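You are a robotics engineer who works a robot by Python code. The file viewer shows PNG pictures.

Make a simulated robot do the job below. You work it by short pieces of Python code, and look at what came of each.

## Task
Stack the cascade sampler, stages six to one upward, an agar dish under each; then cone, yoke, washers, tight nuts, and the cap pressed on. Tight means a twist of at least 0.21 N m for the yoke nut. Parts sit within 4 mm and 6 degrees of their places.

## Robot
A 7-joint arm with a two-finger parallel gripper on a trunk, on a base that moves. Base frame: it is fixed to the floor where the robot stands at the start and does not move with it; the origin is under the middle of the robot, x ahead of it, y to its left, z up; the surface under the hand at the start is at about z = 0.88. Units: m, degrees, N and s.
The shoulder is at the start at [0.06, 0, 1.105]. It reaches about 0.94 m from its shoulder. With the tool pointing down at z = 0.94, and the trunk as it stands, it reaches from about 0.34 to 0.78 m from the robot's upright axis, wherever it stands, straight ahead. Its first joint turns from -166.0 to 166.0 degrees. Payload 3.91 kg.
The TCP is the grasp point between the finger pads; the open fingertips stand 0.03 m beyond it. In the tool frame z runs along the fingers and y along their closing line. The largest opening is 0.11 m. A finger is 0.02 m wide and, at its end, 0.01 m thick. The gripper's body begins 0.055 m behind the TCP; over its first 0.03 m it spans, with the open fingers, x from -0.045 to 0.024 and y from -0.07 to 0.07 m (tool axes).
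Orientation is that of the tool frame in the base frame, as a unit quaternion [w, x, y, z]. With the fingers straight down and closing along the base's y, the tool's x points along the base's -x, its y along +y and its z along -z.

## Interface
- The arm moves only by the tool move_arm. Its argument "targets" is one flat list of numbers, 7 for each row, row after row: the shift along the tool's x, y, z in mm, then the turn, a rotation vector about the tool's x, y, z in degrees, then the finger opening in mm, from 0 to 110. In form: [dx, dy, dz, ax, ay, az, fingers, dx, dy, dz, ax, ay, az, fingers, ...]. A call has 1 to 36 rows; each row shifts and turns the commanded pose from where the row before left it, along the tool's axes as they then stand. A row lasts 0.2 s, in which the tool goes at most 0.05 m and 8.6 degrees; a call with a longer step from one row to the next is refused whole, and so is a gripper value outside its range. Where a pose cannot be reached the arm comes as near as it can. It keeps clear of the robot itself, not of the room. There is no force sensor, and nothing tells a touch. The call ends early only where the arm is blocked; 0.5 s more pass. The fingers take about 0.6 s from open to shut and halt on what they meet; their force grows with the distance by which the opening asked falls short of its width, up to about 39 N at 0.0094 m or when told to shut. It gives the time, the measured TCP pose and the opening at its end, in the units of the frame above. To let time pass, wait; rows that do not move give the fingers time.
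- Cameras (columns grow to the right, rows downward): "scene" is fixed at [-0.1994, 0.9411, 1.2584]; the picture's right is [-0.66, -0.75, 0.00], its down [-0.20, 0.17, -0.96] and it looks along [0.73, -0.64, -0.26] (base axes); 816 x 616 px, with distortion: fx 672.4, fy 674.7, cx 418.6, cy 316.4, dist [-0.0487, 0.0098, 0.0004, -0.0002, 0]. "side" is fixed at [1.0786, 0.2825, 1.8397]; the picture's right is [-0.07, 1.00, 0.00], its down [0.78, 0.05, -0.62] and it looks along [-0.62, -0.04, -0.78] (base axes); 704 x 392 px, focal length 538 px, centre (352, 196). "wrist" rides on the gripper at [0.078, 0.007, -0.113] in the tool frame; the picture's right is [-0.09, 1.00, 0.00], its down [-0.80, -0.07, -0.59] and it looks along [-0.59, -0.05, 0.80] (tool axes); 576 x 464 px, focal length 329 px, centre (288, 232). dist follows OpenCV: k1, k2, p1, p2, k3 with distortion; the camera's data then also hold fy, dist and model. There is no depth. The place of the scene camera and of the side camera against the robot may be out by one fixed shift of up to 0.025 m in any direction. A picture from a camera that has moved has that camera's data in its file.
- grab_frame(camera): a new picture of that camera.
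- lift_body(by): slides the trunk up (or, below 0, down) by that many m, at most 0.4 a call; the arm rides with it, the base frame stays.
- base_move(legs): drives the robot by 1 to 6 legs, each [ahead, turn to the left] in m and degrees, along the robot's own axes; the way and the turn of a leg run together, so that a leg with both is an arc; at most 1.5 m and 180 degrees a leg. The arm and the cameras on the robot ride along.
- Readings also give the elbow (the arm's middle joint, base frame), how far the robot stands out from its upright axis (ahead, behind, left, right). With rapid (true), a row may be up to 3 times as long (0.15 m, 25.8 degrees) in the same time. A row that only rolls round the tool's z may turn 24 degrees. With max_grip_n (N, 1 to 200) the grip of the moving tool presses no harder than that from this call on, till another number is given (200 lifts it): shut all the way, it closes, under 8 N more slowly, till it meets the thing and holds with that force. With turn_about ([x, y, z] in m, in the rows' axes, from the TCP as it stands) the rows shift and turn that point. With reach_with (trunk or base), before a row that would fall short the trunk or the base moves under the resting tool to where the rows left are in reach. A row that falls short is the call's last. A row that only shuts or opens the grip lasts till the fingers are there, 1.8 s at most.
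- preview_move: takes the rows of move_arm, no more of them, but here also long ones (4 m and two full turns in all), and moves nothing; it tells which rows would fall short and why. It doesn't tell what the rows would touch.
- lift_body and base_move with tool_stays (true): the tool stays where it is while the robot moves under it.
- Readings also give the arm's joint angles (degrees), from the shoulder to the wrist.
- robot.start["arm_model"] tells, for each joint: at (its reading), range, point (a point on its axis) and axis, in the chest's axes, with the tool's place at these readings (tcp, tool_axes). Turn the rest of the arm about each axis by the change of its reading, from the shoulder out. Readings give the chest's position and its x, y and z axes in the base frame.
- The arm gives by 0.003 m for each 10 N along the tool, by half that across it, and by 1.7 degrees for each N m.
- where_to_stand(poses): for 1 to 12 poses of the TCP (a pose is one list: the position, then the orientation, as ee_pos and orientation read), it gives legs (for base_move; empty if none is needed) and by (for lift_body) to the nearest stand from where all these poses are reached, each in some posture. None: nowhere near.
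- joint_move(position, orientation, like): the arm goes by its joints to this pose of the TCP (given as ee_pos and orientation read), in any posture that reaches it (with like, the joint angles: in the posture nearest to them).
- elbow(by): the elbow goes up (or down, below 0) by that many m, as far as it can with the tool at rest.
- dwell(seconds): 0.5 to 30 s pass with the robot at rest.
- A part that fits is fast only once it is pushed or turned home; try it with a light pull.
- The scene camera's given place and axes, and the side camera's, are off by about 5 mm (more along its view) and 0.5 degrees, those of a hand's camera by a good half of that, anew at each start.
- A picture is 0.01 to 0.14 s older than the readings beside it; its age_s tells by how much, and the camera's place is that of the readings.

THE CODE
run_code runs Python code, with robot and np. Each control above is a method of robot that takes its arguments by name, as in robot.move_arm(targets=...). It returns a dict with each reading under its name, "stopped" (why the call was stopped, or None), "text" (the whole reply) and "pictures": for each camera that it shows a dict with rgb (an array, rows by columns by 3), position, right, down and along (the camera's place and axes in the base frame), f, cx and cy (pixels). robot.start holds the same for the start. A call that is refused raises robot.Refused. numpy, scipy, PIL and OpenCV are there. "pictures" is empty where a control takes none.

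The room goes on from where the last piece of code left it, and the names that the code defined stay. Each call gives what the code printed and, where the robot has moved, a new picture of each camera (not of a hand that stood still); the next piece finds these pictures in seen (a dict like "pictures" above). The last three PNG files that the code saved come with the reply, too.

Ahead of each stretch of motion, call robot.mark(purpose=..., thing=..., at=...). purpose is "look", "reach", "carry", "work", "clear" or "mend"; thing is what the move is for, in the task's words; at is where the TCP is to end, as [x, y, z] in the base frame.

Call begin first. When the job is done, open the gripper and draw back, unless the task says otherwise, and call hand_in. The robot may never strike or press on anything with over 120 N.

Request:
begin()

```text
The code runs in /workdir/runs/start0.
time: 0.0
ee_pos: [0.4107, 0.0266, 1.2485]
orientation: [-0.001, 0.0, 1.0, 0.0]
width: 0.1101
joint angles: [4.9, -5.5, 8.6, 107.1, 0.8, 78.3, 3.5]
elbow: [0.0626, 0.0048, 1.4872]
trunk travel left (down, up): [-0.55, 0.06]
robot x, y, heading: [-0.0015, 0.0012, -0.0]
stands out: [0.456, 0.25, 0.258, 0.258]
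chest position: [0.0006, 0.0015, 1.1048]
chest axes: [[1.0, 0.0, 0.0], [0.0, 1.0, -0.0001], [0.0, 0.0001, 1.0]]
at 0 s; pictures: scene, wrist, side
```

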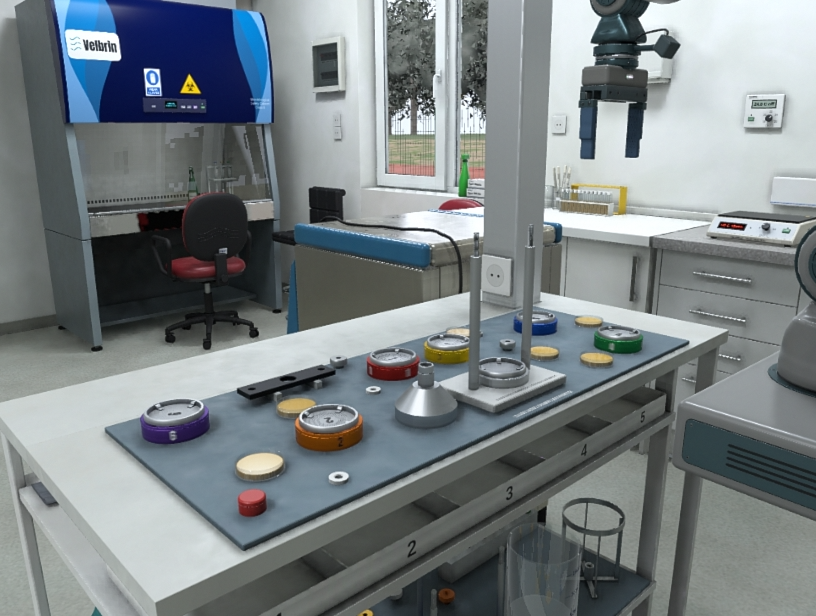

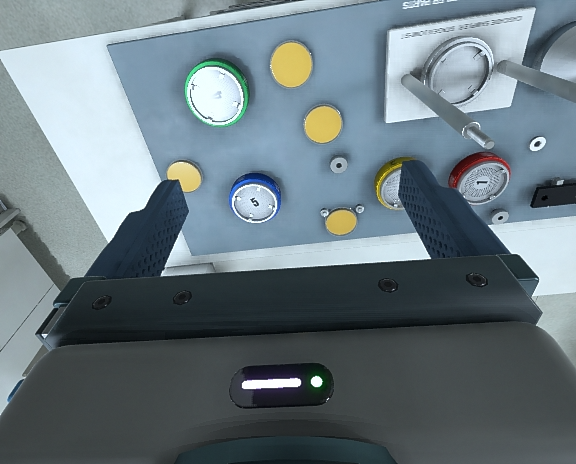

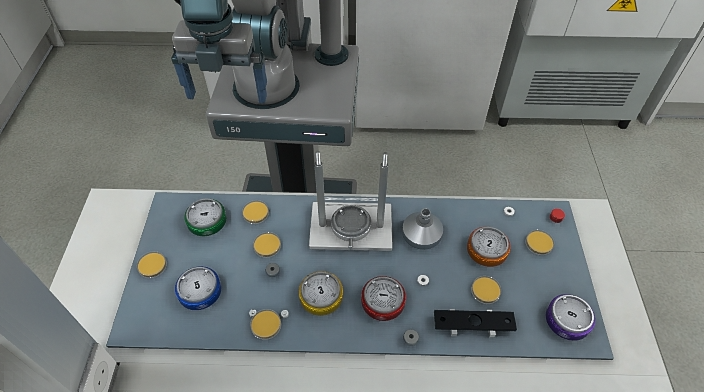

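```python
from PIL import Image
import cv2, json
st=robot.start
for k,v in st.items():
    if k!='pictures': print(k, v)
for k,p in st['pictures'].items():
    print(k,{a:(b if a!='rgb' else b.shape) for a,b in p.items()})
def crop(p,box,s,name):
    im=Image.fromarray(p['rgb']).crop(box)
    im=im.resize((int(im.width*s),int(im.height*s)),Image.BICUBIC)
    im.save(name)
P0=st['pictures']
crop(P0['side'],(90,140,370,370),5,'a.png')
crop(P0['side'],(340,140,630,370),5,'b.png')
crop(P0['wrist'],(130,0,576,260),3.5,'c.png')
```

```text
stopped None
text time: 0.0
ee_pos: [0.4107, 0.0266, 1.2485]
orientation: [-0.001, 0.0, 1.0, 0.0]
width: 0.1101
joint angles: [4.9, -5.5, 8.6, 107.1, 0.8, 78.3, 3.5]
elbow: [0.0626, 0.0048, 1.4872]
trunk travel left (down, up): [-0.55, 0.06]
robot x, y, heading: [-0.0015, 0.0012, -0.0]
stands out: [0.456, 0.25, 0.258, 0.258]
chest position: [0.0006, 0.0015, 1.1048]
chest axes: [[1.0, 0.0, 0.0], [0.0, 1.0, -0.0001], [0.0, 0.0001, 1.0]]
time 0.0
ee_pos [0.4107, 0.0266, 1.2485]
orientation [-0.001, 0.0, 1.0, 0.0]
width 0.1101
joint angles [4.9, -5.5, 8.6, 107.1, 0.8, 78.3, 3.5]
elbow [0.0626, 0.0048, 1.4872]
trunk travel left (down, up) [-0.55, 0.06]
robot x, y, heading [-0.0015, 0.0012, -0.0]
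stands out [0.456, 0.25, 0.258, 0.258]
chest position [0.0006, 0.0015, 1.1048]
chest axes [[1.0, 0.0, 0.0], [0.0, 1.0, -0.0001], [0.0, 0.0001, 1.0]]
arm_model {'at': [4.88, -5.53, 8.6, 107.12, 0.85, 78.35, 3.52], 'range': [[-164.0, 164.0], [-84.0, 118.0], [-147.0, 147.0], [2.0, 147.0], [-164.0, 164.0], [-115.0, 115.0], [-172.0, 172.0]], 'point': [[0.06, -0.0001, -0.1599], [0.06, -0.0001, 0.0001], [0.049, 0.0008, 0.1135], [0.0611, 0.0055, 0.3819], [0.1781, 0.0132, 0.3963], [0.4108, 0.0274, 0.3482], [0.4108, 0.0275, 0.2782]], 'axis': [[0.0, 0.0001, -1.0], [0.0851, 0.9964, 0.0001], [-0.096, 0.0081, 0.9954], [-0.0641, 0.9978, -0.0143], [0.9775, 0.0599, -0.202], [-0.0612, 0.9981, 0.0001], [-0.0001, 0.0001, -1.0]], 'slides': [False, False, False, False, False, False, False], 'tcp': [0.4108, 0.0275, 0.1432], 'tool_axes': [[-1.0, 0.0002, 0.0001], [0.0002, 1.0, 0.0001], [-0.0001, 0.0001, -1.0]]}
scene {'position': array([-0.1994,  0.9411,  1.2584]), 'right': array([-0.6589, -0.7522,  0.    ]), 'down': array([-0.1989,  0.1742, -0.9644]), 'along': array([ 0.7254, -0.6355, -0.2644]), 'f': 672.4, 'cx': 418.6, 'cy': 316.4, 'fy': 674.7, 'dist': array([-0.0487,  0.0098,  0.0004, -0.0002,  0.    ]), 'model': 'radial', 'age_s': 0.108, 'rgb': (616, 816, 3)}
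wrist {'position': array([0.3314, 0.0342, 1.3621]), 'right': array([ 8.760e-02,  9.961e-01, -7.000e-04]), 'down': array([ 0.8009, -0.07  ,  0.5946]), 'along': array([ 0.5923, -0.0527, -0.8039]), 'f': 329.4, 'cx': 288.0, 'cy': 232.0, 'age_s': 0.075, 'rgb': (464, 576, 3)}
side {'position': array([1.0786, 0.2825, 1.8397]), 'right': array([-0.0695,  0.9976,  0.    ]), 'down': array([ 0.7824,  0.0545, -0.6204]), 'along': array([-0.6189, -0.0431, -0.7843]), 'f': 538.5, 'cx': 352.0, 'cy': 196.0, 'age_s': 0.102, 'rgb': (392, 704, 3)}
at 0 s; pictures: a.png, b.png, c.png
```

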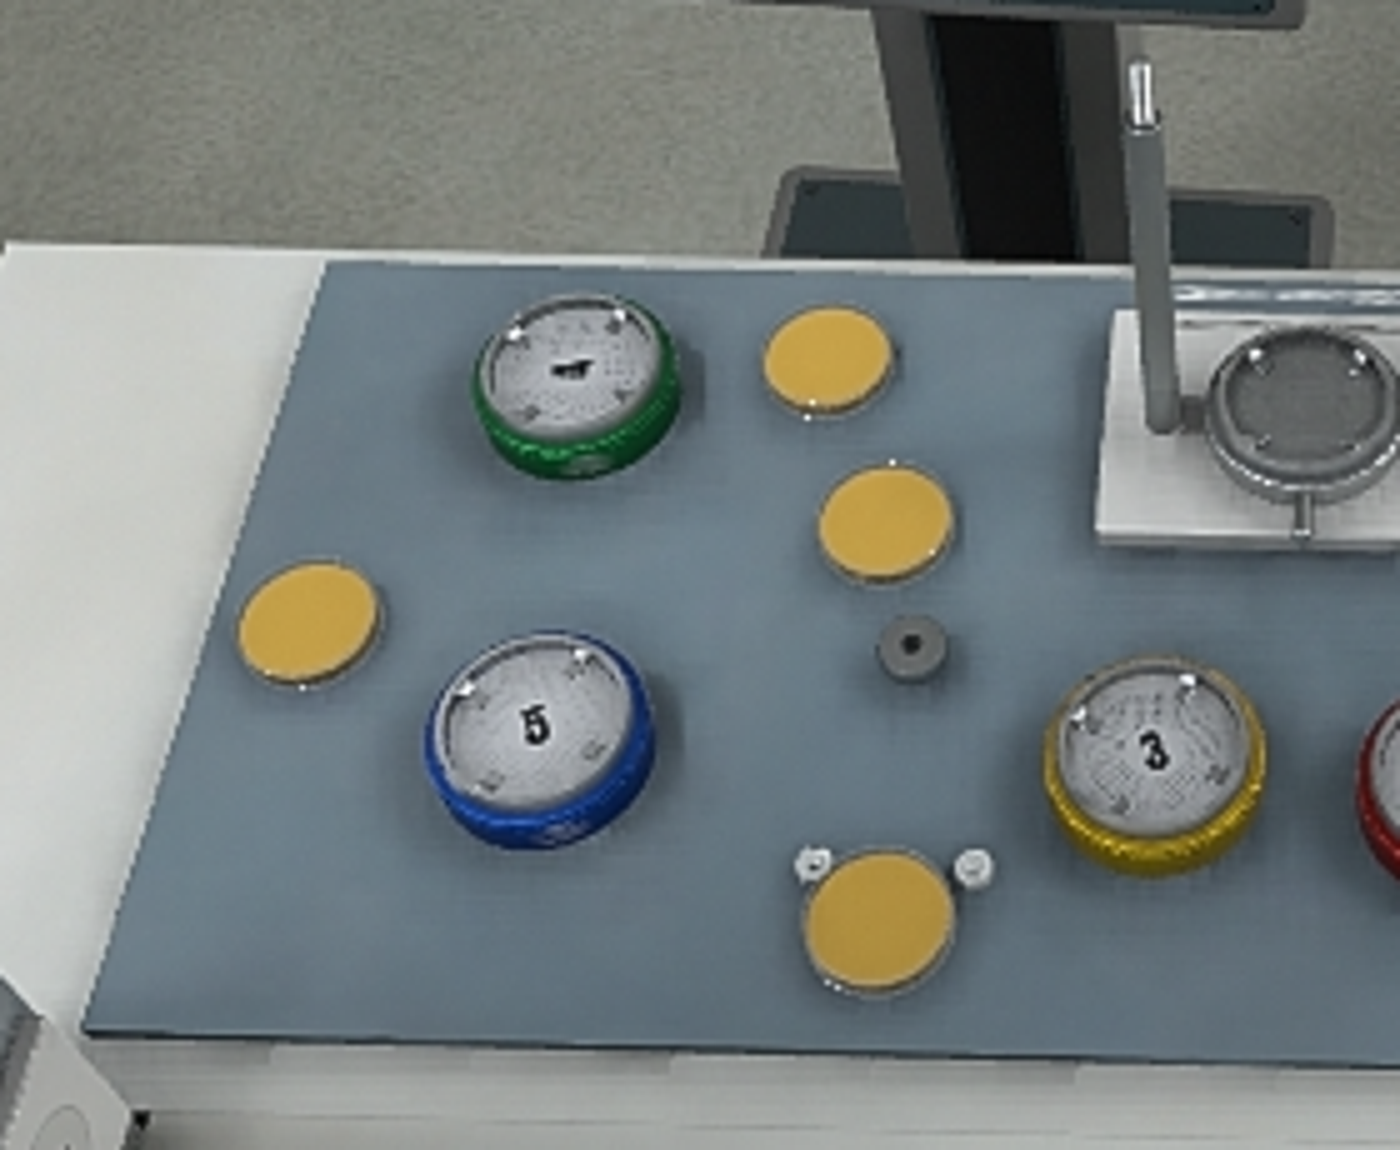

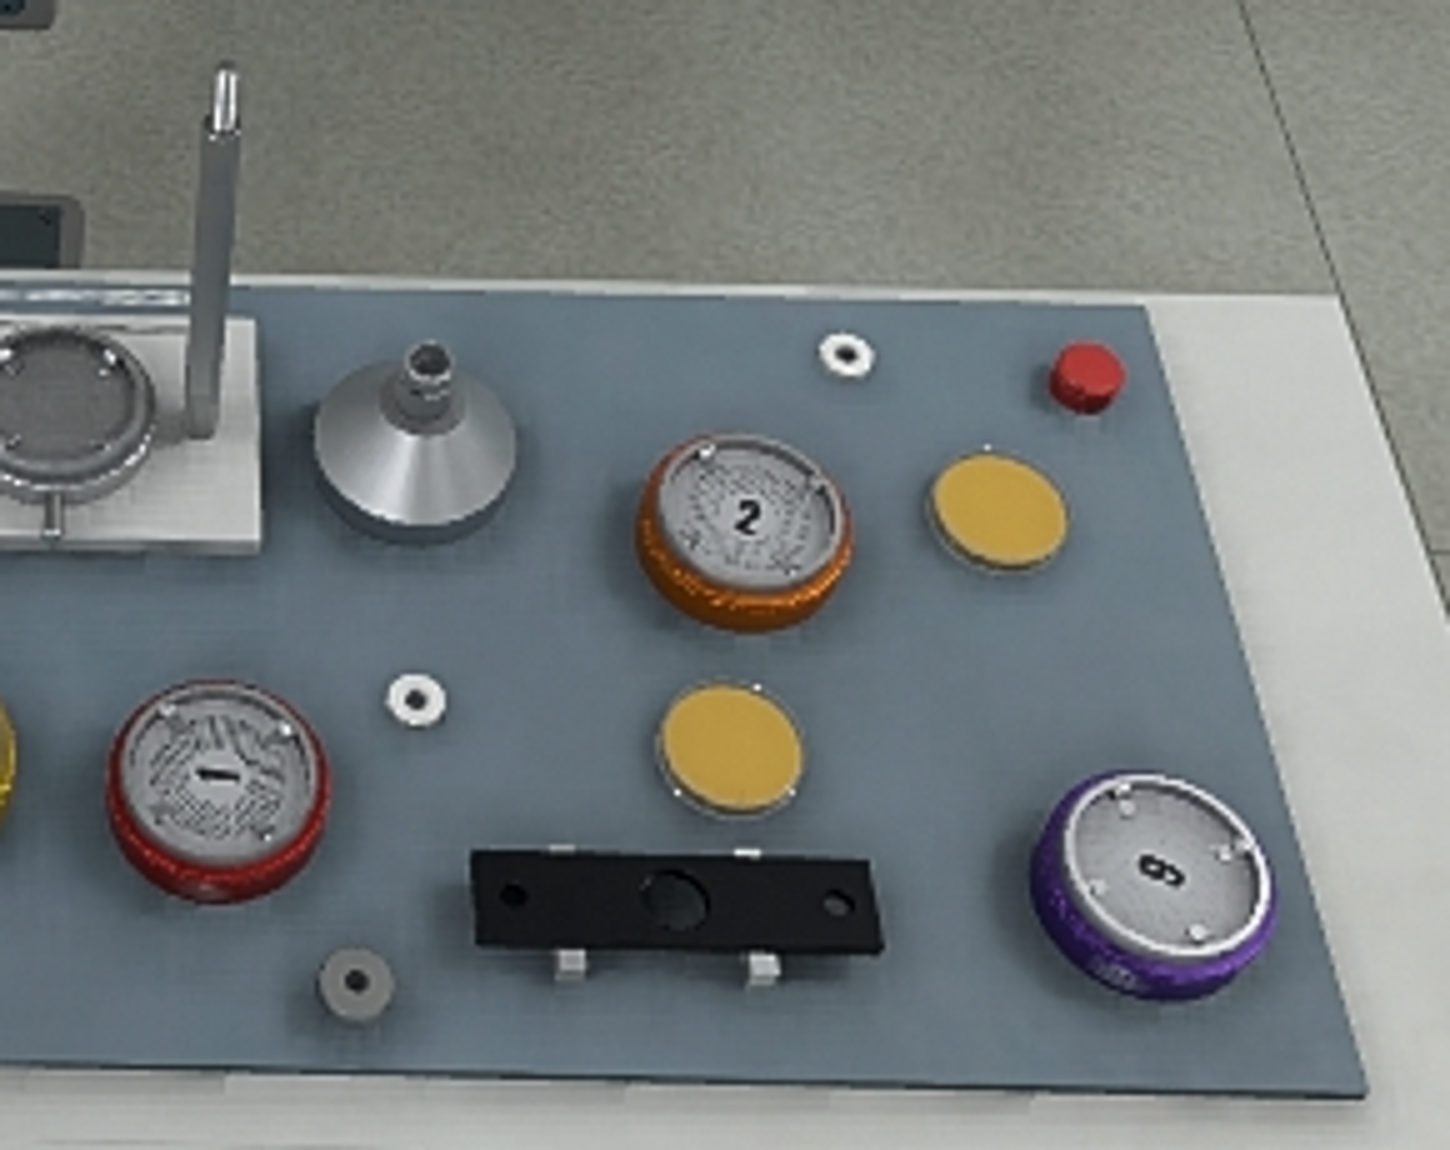

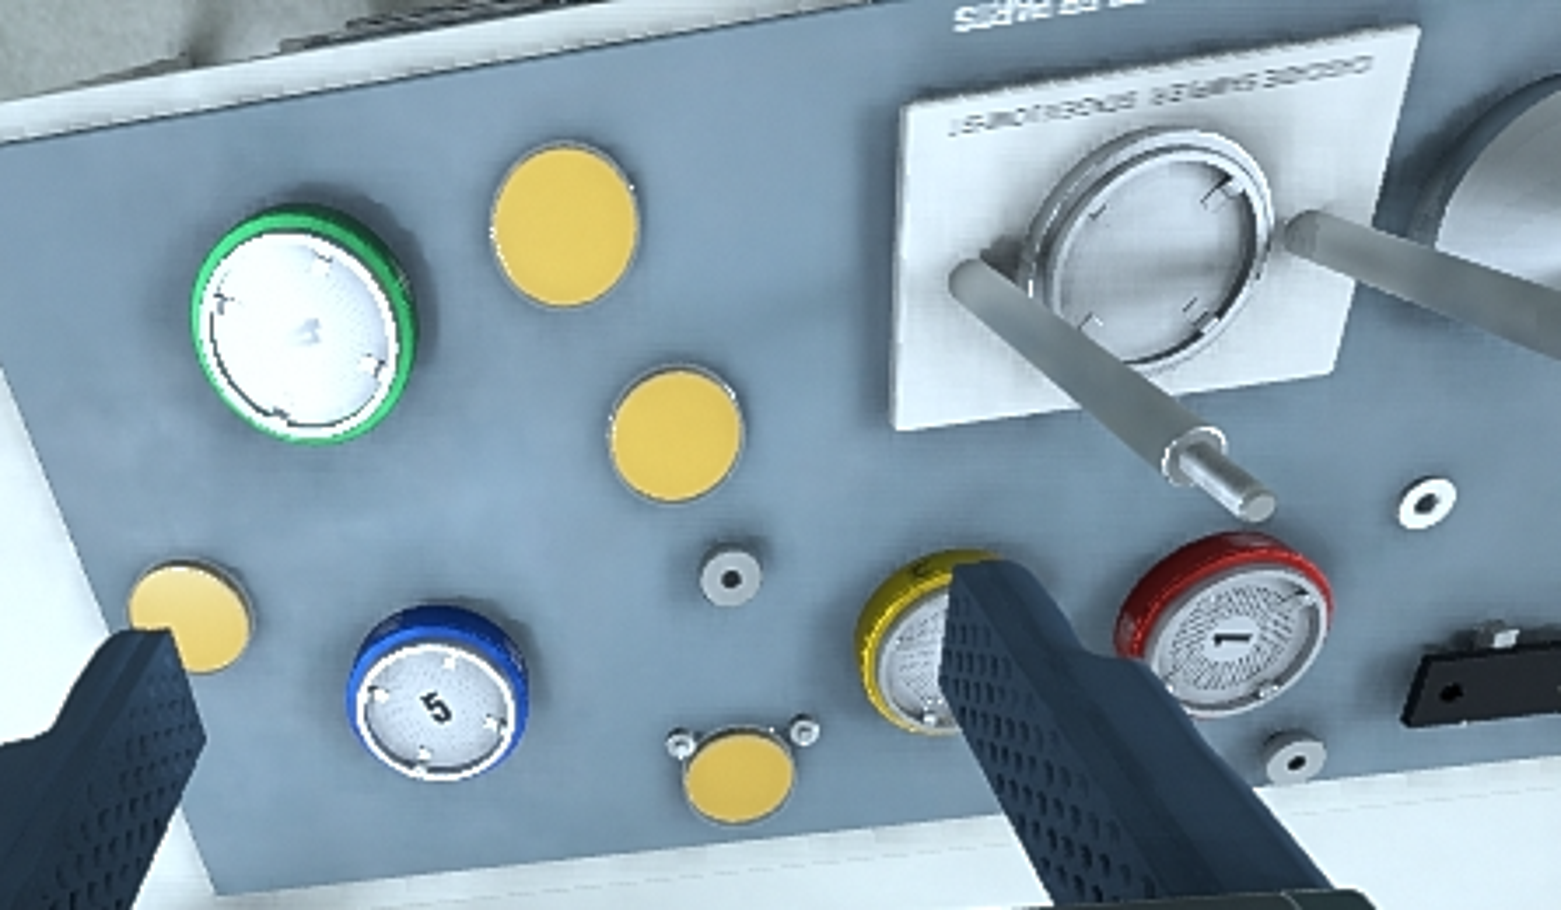

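```python
crop(P0['scene'],(120,340,380,530),6,'a.png')
crop(P0['scene'],(340,210,660,440),5,'b.png')
crop(P0['scene'],(420,290,660,425),6.5,'c.png')
```

```text
at 0 s; pictures: a.png, b.png, c.png
```

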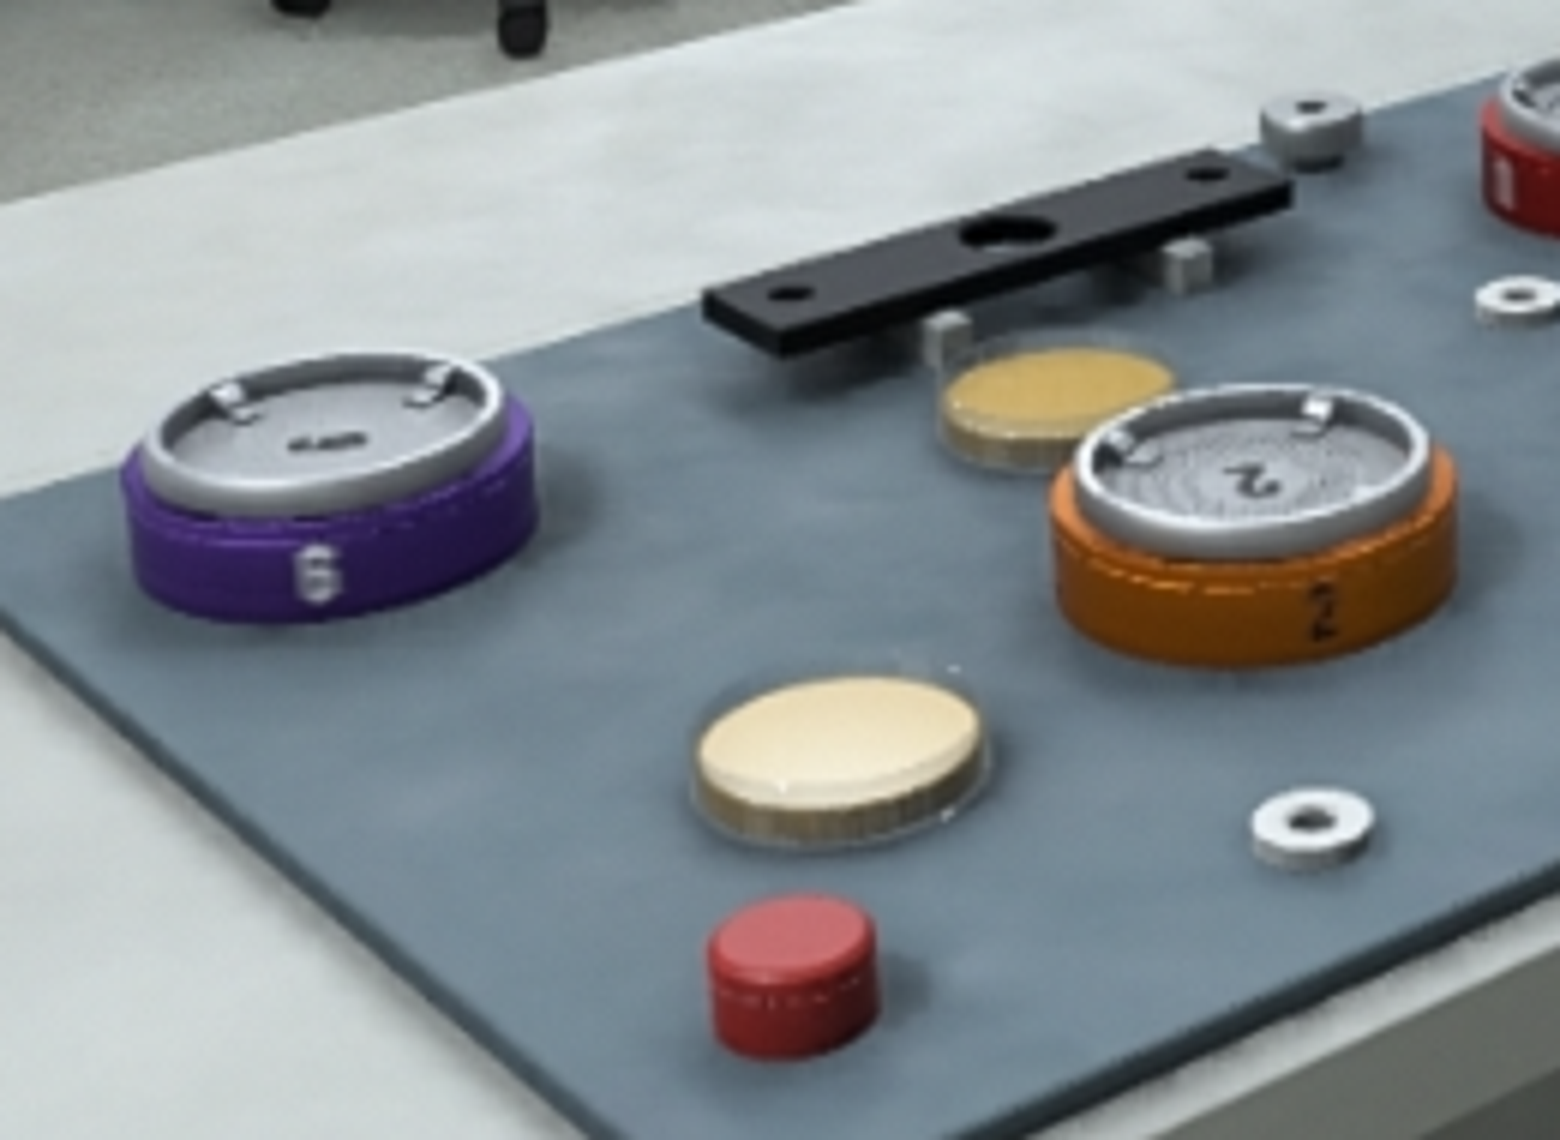

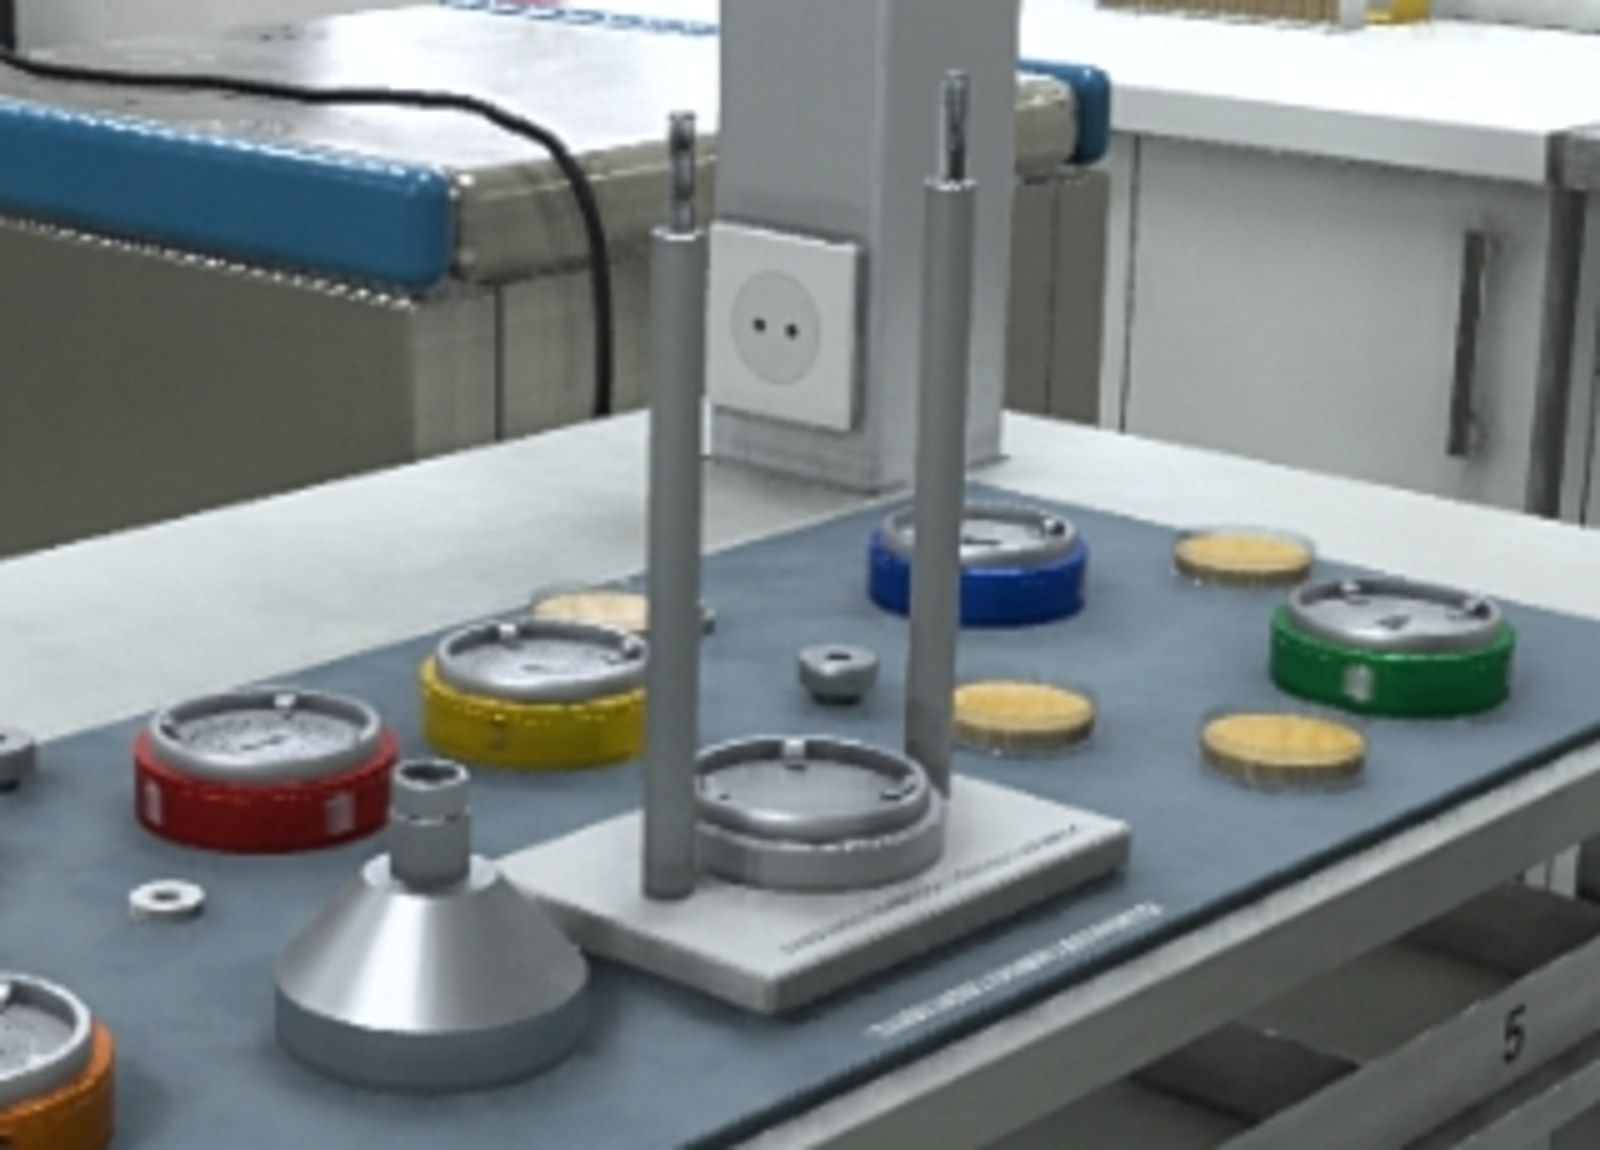

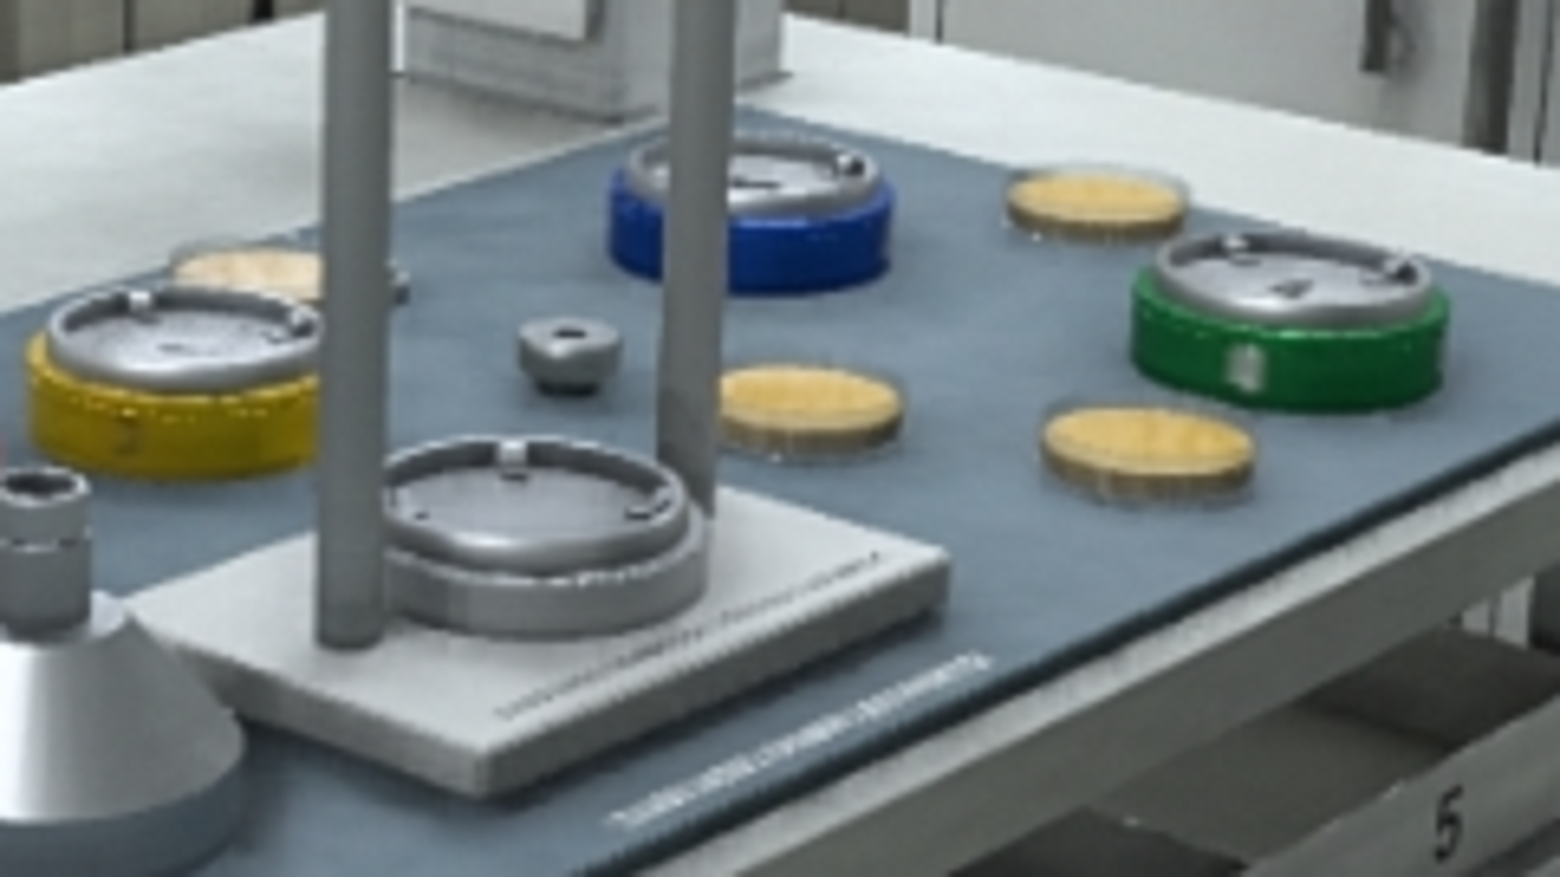

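```python
from scipy.spatial.transform import Rotation as Rot
from scipy.optimize import least_squares
np.set_printoptions(precision=4,suppress=True,linewidth=160)
def camR(p):
    R=np.array([p['right'],p['down'],p['along']],float)
    U,_,V=np.linalg.svd(R); return U@V
def proj(p,X):
    X=np.atleast_2d(X); c=(X-p['position'])@camR(p).T
    x=c[:,0]/c[:,2]; y=c[:,1]/c[:,2]
    if 'dist' in p:
        k1,k2,p1,p2,k3=p['dist']; r2=x*x+y*y; d=1+k1*r2+k2*r2**2+k3*r2**3
        x,y=x*d+2*p1*x*y+p2*(r2+2*x*x), y*d+p1*(r2+2*y*y)+2*p2*x*y
    return np.stack([p['f']*x+p['cx'],p.get('fy',p['f'])*y+p['cy']],1)
def ray(p,uv):
    x=(uv[0]-p['cx'])/p['f']; y=(uv[1]-p['cy'])/p.get('fy',p['f'])
    if 'dist' in p:
        x,y=cv2.undistortPoints(np.array([[[x,y]]],float),np.eye(3),np.array(p['dist'],float))[0,0]
    d=camR(p).T@np.array([x,y,1.]); return d/np.linalg.norm(d)
def onz(p,uv,z):
    d=ray(p,uv); return p['position']+d*(z-p['position'][2])/d[2]
def tri(obs):
    A=np.zeros((3,3));b=np.zeros(3)
    for p,uv in obs:
        d=ray(p,uv);M=np.eye(3)-np.outer(d,d);A+=M;b+=M@p['position']
    X=np.linalg.solve(A,b)
    return X,[ (proj(p,X)[0]-uv).round(1) for p,uv in obs]
sa=lambda x,y:(90+x/5,140+y/5); sb=lambda x,y:(340+x/5,140+y/5); wc=lambda x,y:(130+x/3.5,y/3.5)
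ca=lambda x,y:(120+x/6,340+y/6); cb=lambda x,y:(340+x/5,210+y/5); cc=lambda x,y:(420+x/6.5,290+y/6.5)
F={
'rodR_top':dict(side=sa(1140,66),wrist=wc(1258,502),scene=cb(955,74)),
'rodL_top':dict(side=sb(227,70),scene=cb(682,116)),
'rodR_sh':dict(side=sa(1143,122),wrist=wc(1195,456),scene=cb(950,183)),
'rodL_sh':dict(side=sb(224,126),scene=cb(676,235)),
'nutR':dict(side=sa(911,644),wrist=wc(731,579),scene=cc(570,332)),
'nutL':dict(side=sb(356,981),wrist=wc(1296,762),scene=ca(1311,106)),
'wash1':dict(side=sb(416,699),wrist=wc(1427,503),scene=ca(1520,295)),
'wash2':dict(side=sb(846,354),scene=ca(1312,820)),
'cap':dict(side=sb(1088,367),scene=ca(793,932)),
'yokeR':dict(side=sb(514,895),wrist=wc(1451,692),scene=ca(1207,174)),
'yokeL':dict(side=sb(838,902),scene=ca(790,293)),
'yokeC':dict(side=sb(675,899),scene=ca(1007,231)),
'cone':dict(side=sb(429,360),scene=cb(432,772)),
'dA':dict(side=sa(828,357),wrist=wc(565,227),scene=cc(1148,435)),
'dB':dict(side=sa(886,521),wrist=wc(676,436),scene=cc(805,395)),
'dC':dict(side=sa(308,622),wrist=wc(189,619),scene=cc(1096,194)),
'dD':dict(side=sa(879,919),wrist=wc(739,778)),
'dE':dict(side=sb(733,747),scene=ca(1058,390)),
'dF':dict(side=sb(1000,509),scene=ca(840,740)),
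'matFR':dict(side=sa(84,1028),wrist=wc(217,893),scene=cc(745,108)),
'matNR':dict(side=sa(327,262),wrist=(107,45),scene=(689,340)),
'matFL':dict(side=sb(1366,1094),scene=(105,427.5)),
'matNL':dict(side=sb(1145,306),scene=(245,548)),
'plNR':dict(side=sa(1115,311),wrist=wc(903,105),scene=cc(948,553)),
'plNL':dict(side=sb(255,319),wrist=wc(1419,28),scene=cc(484,760)),
'plFR':dict(side=sa(1096,529),wrist=wc(895,430)),
'plFL':dict(side=sb(261,541),wrist=wc(1333,373)),
}
for k,o in F.items():
    X,r=tri([(P0[c],np.array(uv)) for c,uv in o.items()]); print(k,X,list(o),r)
g=robot.grab_frame(camera='side'); print(g.keys()); g2=g['pictures']['side']
print(np.abs(g2['rgb'].astype(int)-P0['side']['rgb']).mean(), g['text'])
```

```text
rodR_top [0.4303 0.1736 1.1308] ['side', 'wrist', 'scene'] [array([-1.6,  1.7]), array([ 3.7, -6. ]), array([-1.1, -1.9])]
rodL_top [0.4186 0.2969 1.1291] ['side', 'scene'] [array([0.2, 0.3]), array([ 0.4, -0.3])]
rodR_sh [0.4305 0.1738 1.0999] ['side', 'wrist', 'scene'] [array([-1.2,  2.1]), array([ 2.5, -6.8]), array([-1.2, -2.6])]
rodL_sh [0.4181 0.2978 1.0977] ['side', 'scene'] [array([0.5, 0.6]), array([ 0.9, -0.5])]
nutR [0.5427 0.0878 0.9107] ['side', 'wrist', 'scene'] [array([0.7, 1. ]), array([-1.8, -3.3]), array([-1.5, -2.2])]
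nutL [0.6639 0.3594 0.908 ] ['side', 'wrist', 'scene'] [array([-1.5,  0.9]), array([ 1.3, -1.7]), array([-0.9, -1.1])]
wash1 [0.5407 0.3835 0.8973] ['side', 'wrist', 'scene'] [array([-1.5,  1.6]), array([ 2.3, -3.3]), array([-1.2, -1.8])]
wash2 [0.3523 0.5748 0.8983] ['side', 'scene'] [array([-0.5, -0.3]), array([-1.1,  0.2])]
cap [0.3608 0.6738 0.9095] ['side', 'scene'] [array([-0.7, -0.3]), array([-1.6,  0.1])]
yokeR [0.6282 0.4164 0.9116] ['side', 'wrist', 'scene'] [array([-2.1,  1.1]), array([ 2.4, -1.9]), array([-1.3, -1. ])]
yokeL [0.6192 0.5385 0.9116] ['side', 'scene'] [array([-1.1, -0.5]), array([-1.5,  0.1])]
yokeC [0.622  0.4784 0.9113] ['side', 'scene'] [array([-0.9, -0.5]), array([-1.3,  0.2])]
cone [0.4193 0.386  0.9655] ['side', 'scene'] [array([-0.1, -0.1]), array([-0.2,  0.1])]
dA [0.4017 0.0282 0.9044] ['side', 'wrist', 'scene'] [array([0.7, 1.6]), array([-3., -6.]), array([-2.6, -2.4])]
dB [0.4815 0.0663 0.9035] ['side', 'wrist', 'scene'] [array([0.5, 1.1]), array([-2.3, -4.4]), array([-2.4, -2.3])]
dC [ 0.5453 -0.1535  0.903 ] ['side', 'wrist', 'scene'] [array([2.6, 1.2]), array([-5.4, -2.5]), array([-2.3, -1.5])]
dD [0.6553 0.0938 0.9063] ['side', 'wrist'] [array([ 0.9, -0.1]), array([-0.9,  0.3])]
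dE [0.5506 0.508  0.9005] ['side', 'scene'] [array([-0.9, -0.5]), array([-1.4,  0.2])]
dF [0.4312 0.628  0.9012] ['side', 'scene'] [array([-1. , -0.4]), array([-1.9,  0.2])]
matFR [ 0.7123 -0.1893  0.8911] ['side', 'wrist', 'scene'] [array([3.3, 0.5]), array([-5. , -1.4]), array([-2.6, -1.2])]
matNR [ 0.3599 -0.2038  0.8944] ['side', 'wrist', 'scene'] [array([2.5, 2.6]), array([-9.3, -6.9]), array([-3.1, -1.6])]
matFL [0.6716 0.7257 0.8908] ['side', 'scene'] [array([-1.9, -0.5]), array([-2.6, -0.3])]
matNL [0.3102 0.711  0.8914] ['side', 'scene'] [array([-1.4, -0.5]), array([-3.4,  0.3])]
plNR [0.3737 0.1473 0.9095] ['side', 'wrist', 'scene'] [array([-0.5,  2.2]), array([ 0.4, -7.2]), array([-1.9, -2.7])]
plNL [0.366  0.315  0.9074] ['side', 'wrist', 'scene'] [array([-1.3,  2.6]), array([ 3.8, -8.8]), array([-2.5, -3. ])]
plFR [0.4872 0.1531 0.9189] ['side', 'wrist'] [array([-0.5,  0.2]), array([ 0.9, -0.4])]
plFL [0.4805 0.3195 0.9144] ['side', 'wrist'] [array([-1.6,  1. ]), array([ 3.4, -1.4])]
dict_keys(['stopped', 'text', 'taken', 'pictures'])
1.4483732413419914 taken
at 0 s; pictures: none, as the robot has not moved
```

```python
def avg(cam,n=8):
    ps=[robot.grab_frame(camera=cam)['pictures'][cam] for i in range(n)]
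    p=dict(ps[-1]); p['rgb']=np.clip(np.mean([q['rgb'].astype(float) for q in ps],0)+.5,0,255).astype(np.uint8); return p
A0={c:avg(c) for c in ['side','scene','wrist']}
print(A0['wrist']['position'])
crop(A0['scene'],(560,0,700,170),7,'a.png')
crop(A0['side'],(160,0,300,110),9,'b.png')
crop(A0['wrist'],(0,120,576,360),2.7,'c.png')
```

```text
[0.3314 0.0342 1.3621]
at 0 s; pictures: a.png, b.png, c.png
```

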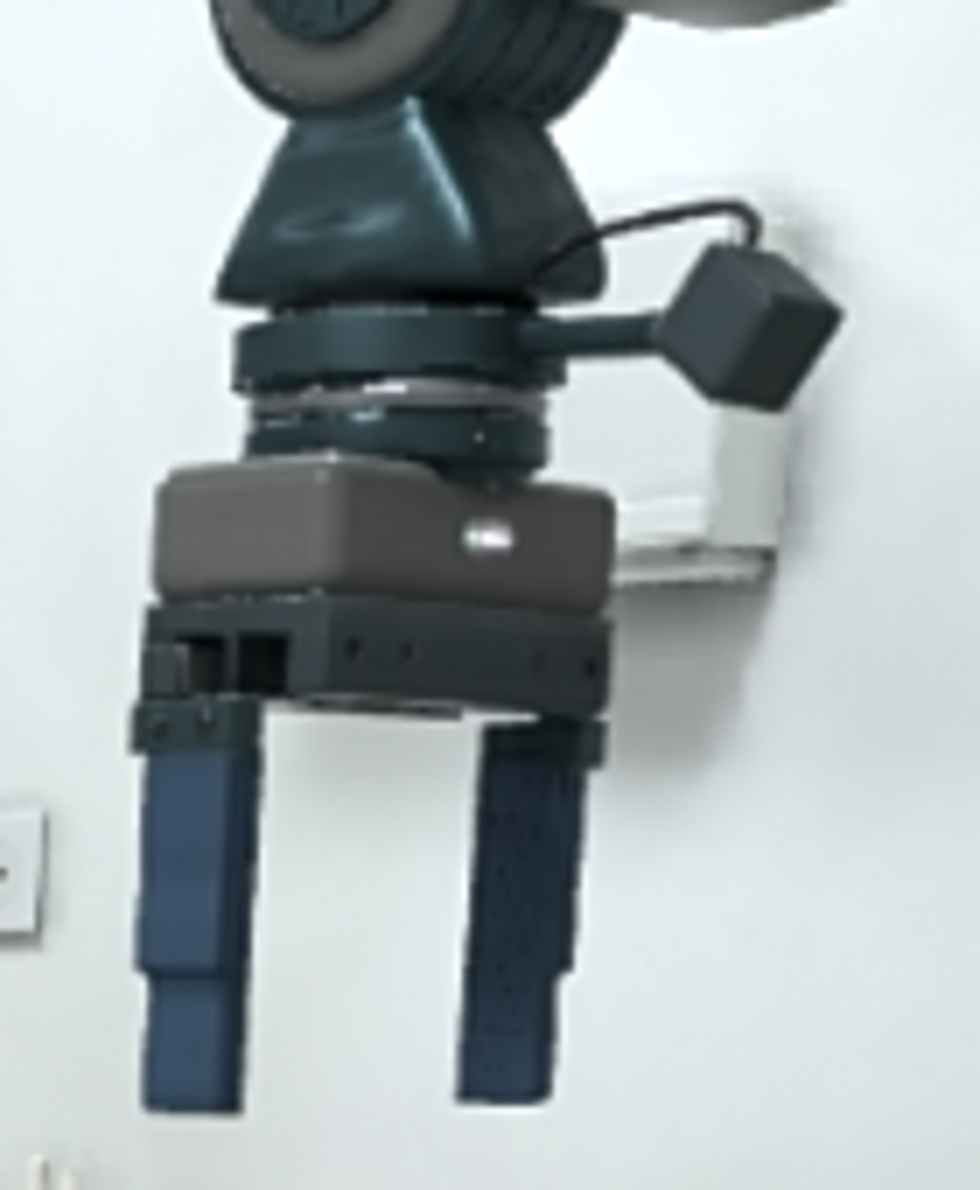

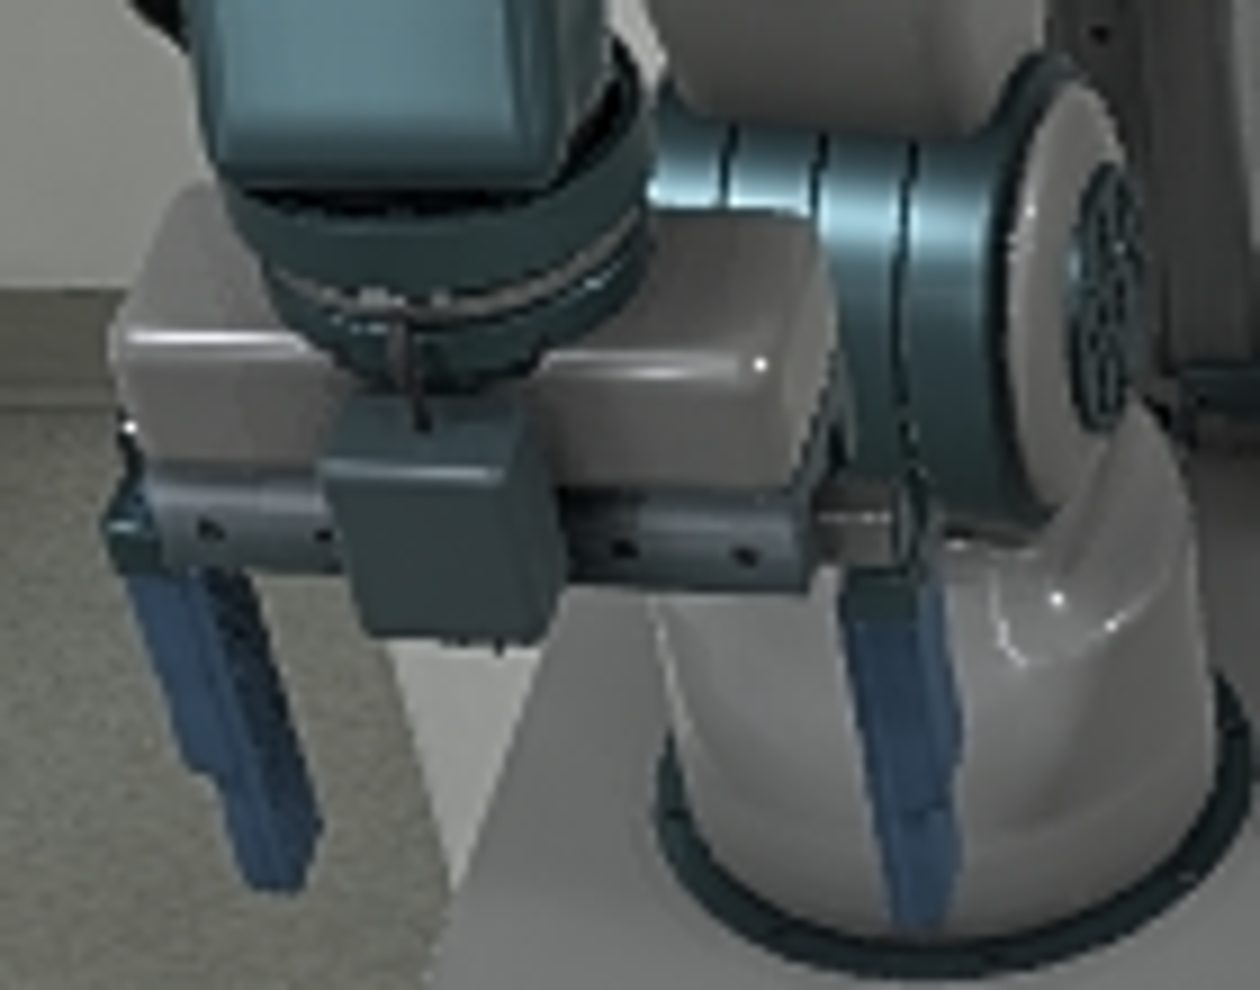

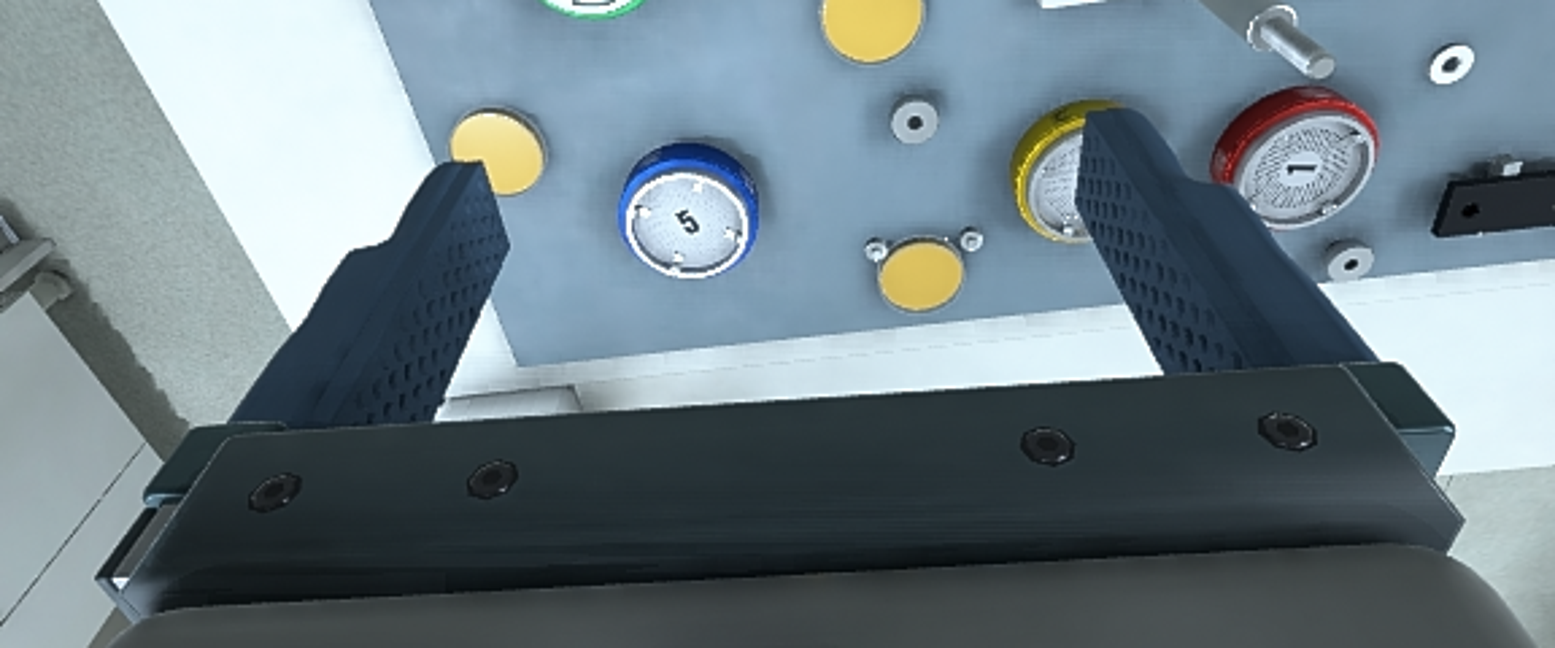

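```python
def Rq(q): return Rot.from_quat([q[1],q[2],q[3],q[0]]).as_matrix()
def pose(r): return np.array(r['ee_pos'],float),Rq(r['orientation'])
T0=pose(st)
print('cam in tool',T0[1].T@(P0['wrist']['position']-T0[0]), camR(P0['wrist'])@T0[1])
def corr(p,dp,dr):
    # dp: shift in camera axes for wrist / base axes for fixed; dr: rotation in camera axes
    q=dict(p); R=camR(p); R2=Rot.from_rotvec(dr).as_matrix()@R
    q['right'],q['down'],q['along']=R2
    q['position']=p['position']+R.T@dp
    return q
ga=lambda x,y:(560+x/7,y/7); gb=lambda x,y:(160+x/9,y/9); gc=lambda x,y:(x/2.7,120+y/2.7)
tool_obs=[('scene',(0,.06,.03),ga(193,1110),1),('scene',(0,-.06,.03),ga(504,1103),1),
('side',(.01,-.055,.03),gb(322,825),.8),('side',(-.01,-.055,.03),gb(303,890),.8),('side',(-.01,.055,.03),gb(895,930),.8),
('wrist',(.01,-.055,.03),gc(483,162),1.5),('wrist',(-.01,-.055,.03),gc(510,246),1.5),('wrist',(.01,.055,.03),gc(1087,111),1.5),('wrist',(-.01,.055,.03),gc(1076,203),1.5)]
for c,x,uv,s in tool_obs: print(c,proj(P0[c],T0[0]+T0[1]@x)[0]-uv)
names=list(F)
X0=np.array([tri([(P0[c],np.array(uv)) for c,uv in F[k].items()])[0] for k in names])
def cams(v):
    C={}
    for i,c in enumerate(['scene','side','wrist']):
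        C[c]=corr(P0[c],v[3+6*i:6+6*i],v[6+6*i:9+6*i])
        if c!='wrist': C[c]['position']=C[c]['position']+v[:3]
    return C
groups=[['matFR','matNR','matFL','matNL'],['dA','dB','dC','dD','dE','dF'],['nutR','nutL'],['wash1','wash2'],['yokeR','yokeL','yokeC'],['rodR_top','rodL_top'],['rodR_sh','rodL_sh'],['plNR','plNL','plFR','plFL']]
def res(v):
    C=cams(v); X=dict(zip(names,v[21:].reshape(-1,3))); r=[v[:3]/.015]
    for i,s in enumerate([1,1,.55]):
        r+= [v[3+6*i:6+6*i]/(np.array([.003,.003,.006])*s), v[6+6*i:9+6*i]/(np.radians(.35)*s)]
    for k in names:
        for c,uv in F[k].items(): r.append((proj(C[c],X[k])[0]-uv)/(.4 if not k.startswith(('pl','mat')) else .8))
    for c,x,uv,s in tool_obs: r.append((proj(C[c],T0[0]+T0[1]@x)[0]-uv)/s)
    for g in groups:
        z=np.array([X[k][2] for k in g]); r.append((z-z.mean())/.0003)
    r.append((X['rodR_top']-X['rodR_sh'])[:2]/.0003); r.append((X['rodL_top']-X['rodL_sh'])[:2]/.0003)
    return np.concatenate(r)
sol=least_squares(res,np.r_[np.zeros(21),X0.ravel()],x_scale=.01,loss='soft_l1')
v=sol.x; C0=cams(v); X=dict(zip(names,v[21:].reshape(-1,3)))
print('cost',sol.cost,len(sol.fun)); print(v[:3]); 
for i in range(3): print(v[3+6*i:6+6*i],np.degrees(v[6+6*i:9+6*i]))
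for k in names: print(k,X[k],[(proj(C0[c],X[k])[0]-uv).round(1) for c,uv in F[k].items()])
for c,x,uv,s in tool_obs: print(c,proj(C0[c],T0[0]+T0[1]@x)[0]-uv)
```

```text
cam in tool [ 0.0795  0.0076 -0.1134] [[-0.0876  0.9962  0.0005]
 [-0.7997 -0.07   -0.5963]
 [-0.5939 -0.0527  0.8028]]
scene [-7.3716  1.7943]
scene [-7.392  1.109]
side [2.2875 9.5277]
side [ 1.4806 10.3127]
side [0.3125 8.9875]
wrist [-6.7528 -0.6691]
wrist [-5.3704  2.564 ]
wrist [-0.3614 -0.2403]
wrist [-0.9891  2.5522]
cost 18.04978795309608 202
[ 0.0087 -0.0014 -0.0062]
[-0.0006 -0.0013 -0.0001] [-0.0832  0.2149 -0.0966]
[-0.0003  0.0006  0.0114] [ 0.1357 -0.1468  0.1597]
[-0.0016  0.0011 -0.0049] [ 0.0475  0.0373 -0.0014]
rodR_top [0.4381 0.1774 1.1242] [array([-0.1, -0.5]), array([0.1, 0.4]), array([-0.1,  0.4])]
rodL_top [0.4324 0.2969 1.1244] [array([ 0.2, -0.1]), array([-0.2,  0.2])]
rodR_sh [0.4383 0.1774 1.0932] [array([0., 0.]), array([-0.1, -0.3]), array([-0. , -0.1])]
rodL_sh [0.4324 0.297  1.0931] [array([-0. ,  0.5]), array([ 0.5, -0.3])]
nutR [0.5515 0.0899 0.9045] [array([0.2, 0.2]), array([-0.1, -0.1]), array([ 0. , -0.2])]
nutL [0.6718 0.3623 0.9044] [array([0.1, 0.1]), array([0., 0.]), array([ 0.1, -0. ])]
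wash1 [0.5479 0.3866 0.8932] [array([0.1, 0. ]), array([-0., -0.]), array([ 0. , -0.1])]
wash2 [0.3654 0.5734 0.8933] [array([-0. ,  0.1]), array([0., 0.])]
cap [0.3735 0.6723 0.9045] [array([0.2, 0.1]), array([ 0.1, -0. ])]
yokeR [0.6355 0.4192 0.9082] [array([-0.2, -0.1]), array([0.1, 0.1]), array([-0.1,  0.1])]
yokeL [0.6301 0.5383 0.9083] [array([0.1, 0.1]), array([0.1, 0.1])]
yokeC [0.6331 0.4785 0.9083] [array([-0., -0.]), array([-0.,  0.])]
cone [0.4326 0.3856 0.9613] [array([-0., -0.]), array([-0.,  0.])]
dA [0.4092 0.0296 0.897 ] [array([-0. , -0.1]), array([0.1, 0.1]), array([0.1, 0.3])]
dB [0.4898 0.0683 0.8969] [array([-0.1, -0.2]), array([-0.1, -0.1]), array([-0.4, -0. ])]
dC [ 0.5539 -0.1527  0.8969] [array([ 0.1, -0.1]), array([-0. ,  0.1]), array([0. , 0.1])]
dD [0.6632 0.0952 0.8969] [array([ 0.1, -0. ]), array([-0.1,  0.1])]
dE [0.5622 0.5077 0.897 ] [array([-0.1, -0. ]), array([-0.1,  0.1])]
dF [0.4434 0.6267 0.8969] [array([-0.1, -0.1]), array([-0.1, -0.1])]
matFR [ 0.7213 -0.1873  0.8871] [array([ 0. , -0.2]), array([-0.3, -0.3]), array([-0.8, -0.5])]
matNR [ 0.3673 -0.2033  0.8872] [array([0.3, 0.4]), array([-0.1,  0.2]), array([0.2, 0.6])]
matFL [0.6811 0.725  0.8871] [array([-0. ,  0.1]), array([0. , 0.2])]
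matNL [0.3212 0.7089 0.8871] [array([-0.6, -1.1]), array([-0.4, -0.2])]
plNR [0.3807 0.1494 0.9027] [array([-0.4,  0.3]), array([0.6, 0.3]), array([0.7, 0.2])]
plNL [0.3729 0.3176 0.9027] [array([-0.3,  0.3]), array([ 0.1, -0.4]), array([-0.3, -1. ])]
plFR [0.4928 0.1556 0.9027] [array([0. , 0.6]), array([-0.1, -0.3])]
plFL [0.4855 0.3238 0.9027] [array([0.1, 0.2]), array([-0.1, -0.1])]
scene [-0.051  -0.7377]
scene [-0.0314 -1.3119]
side [ 0.5036 -0.044 ]
side [-0.3683  0.7355]
side [-0.6481 -0.3764]
wrist [ 0.1739 -1.6641]
wrist [0.795  0.6617]
wrist [-0.2607 -0.7305]
wrist [-0.7542  1.0335]
at 0 s; pictures: none, as the robot has not moved
```

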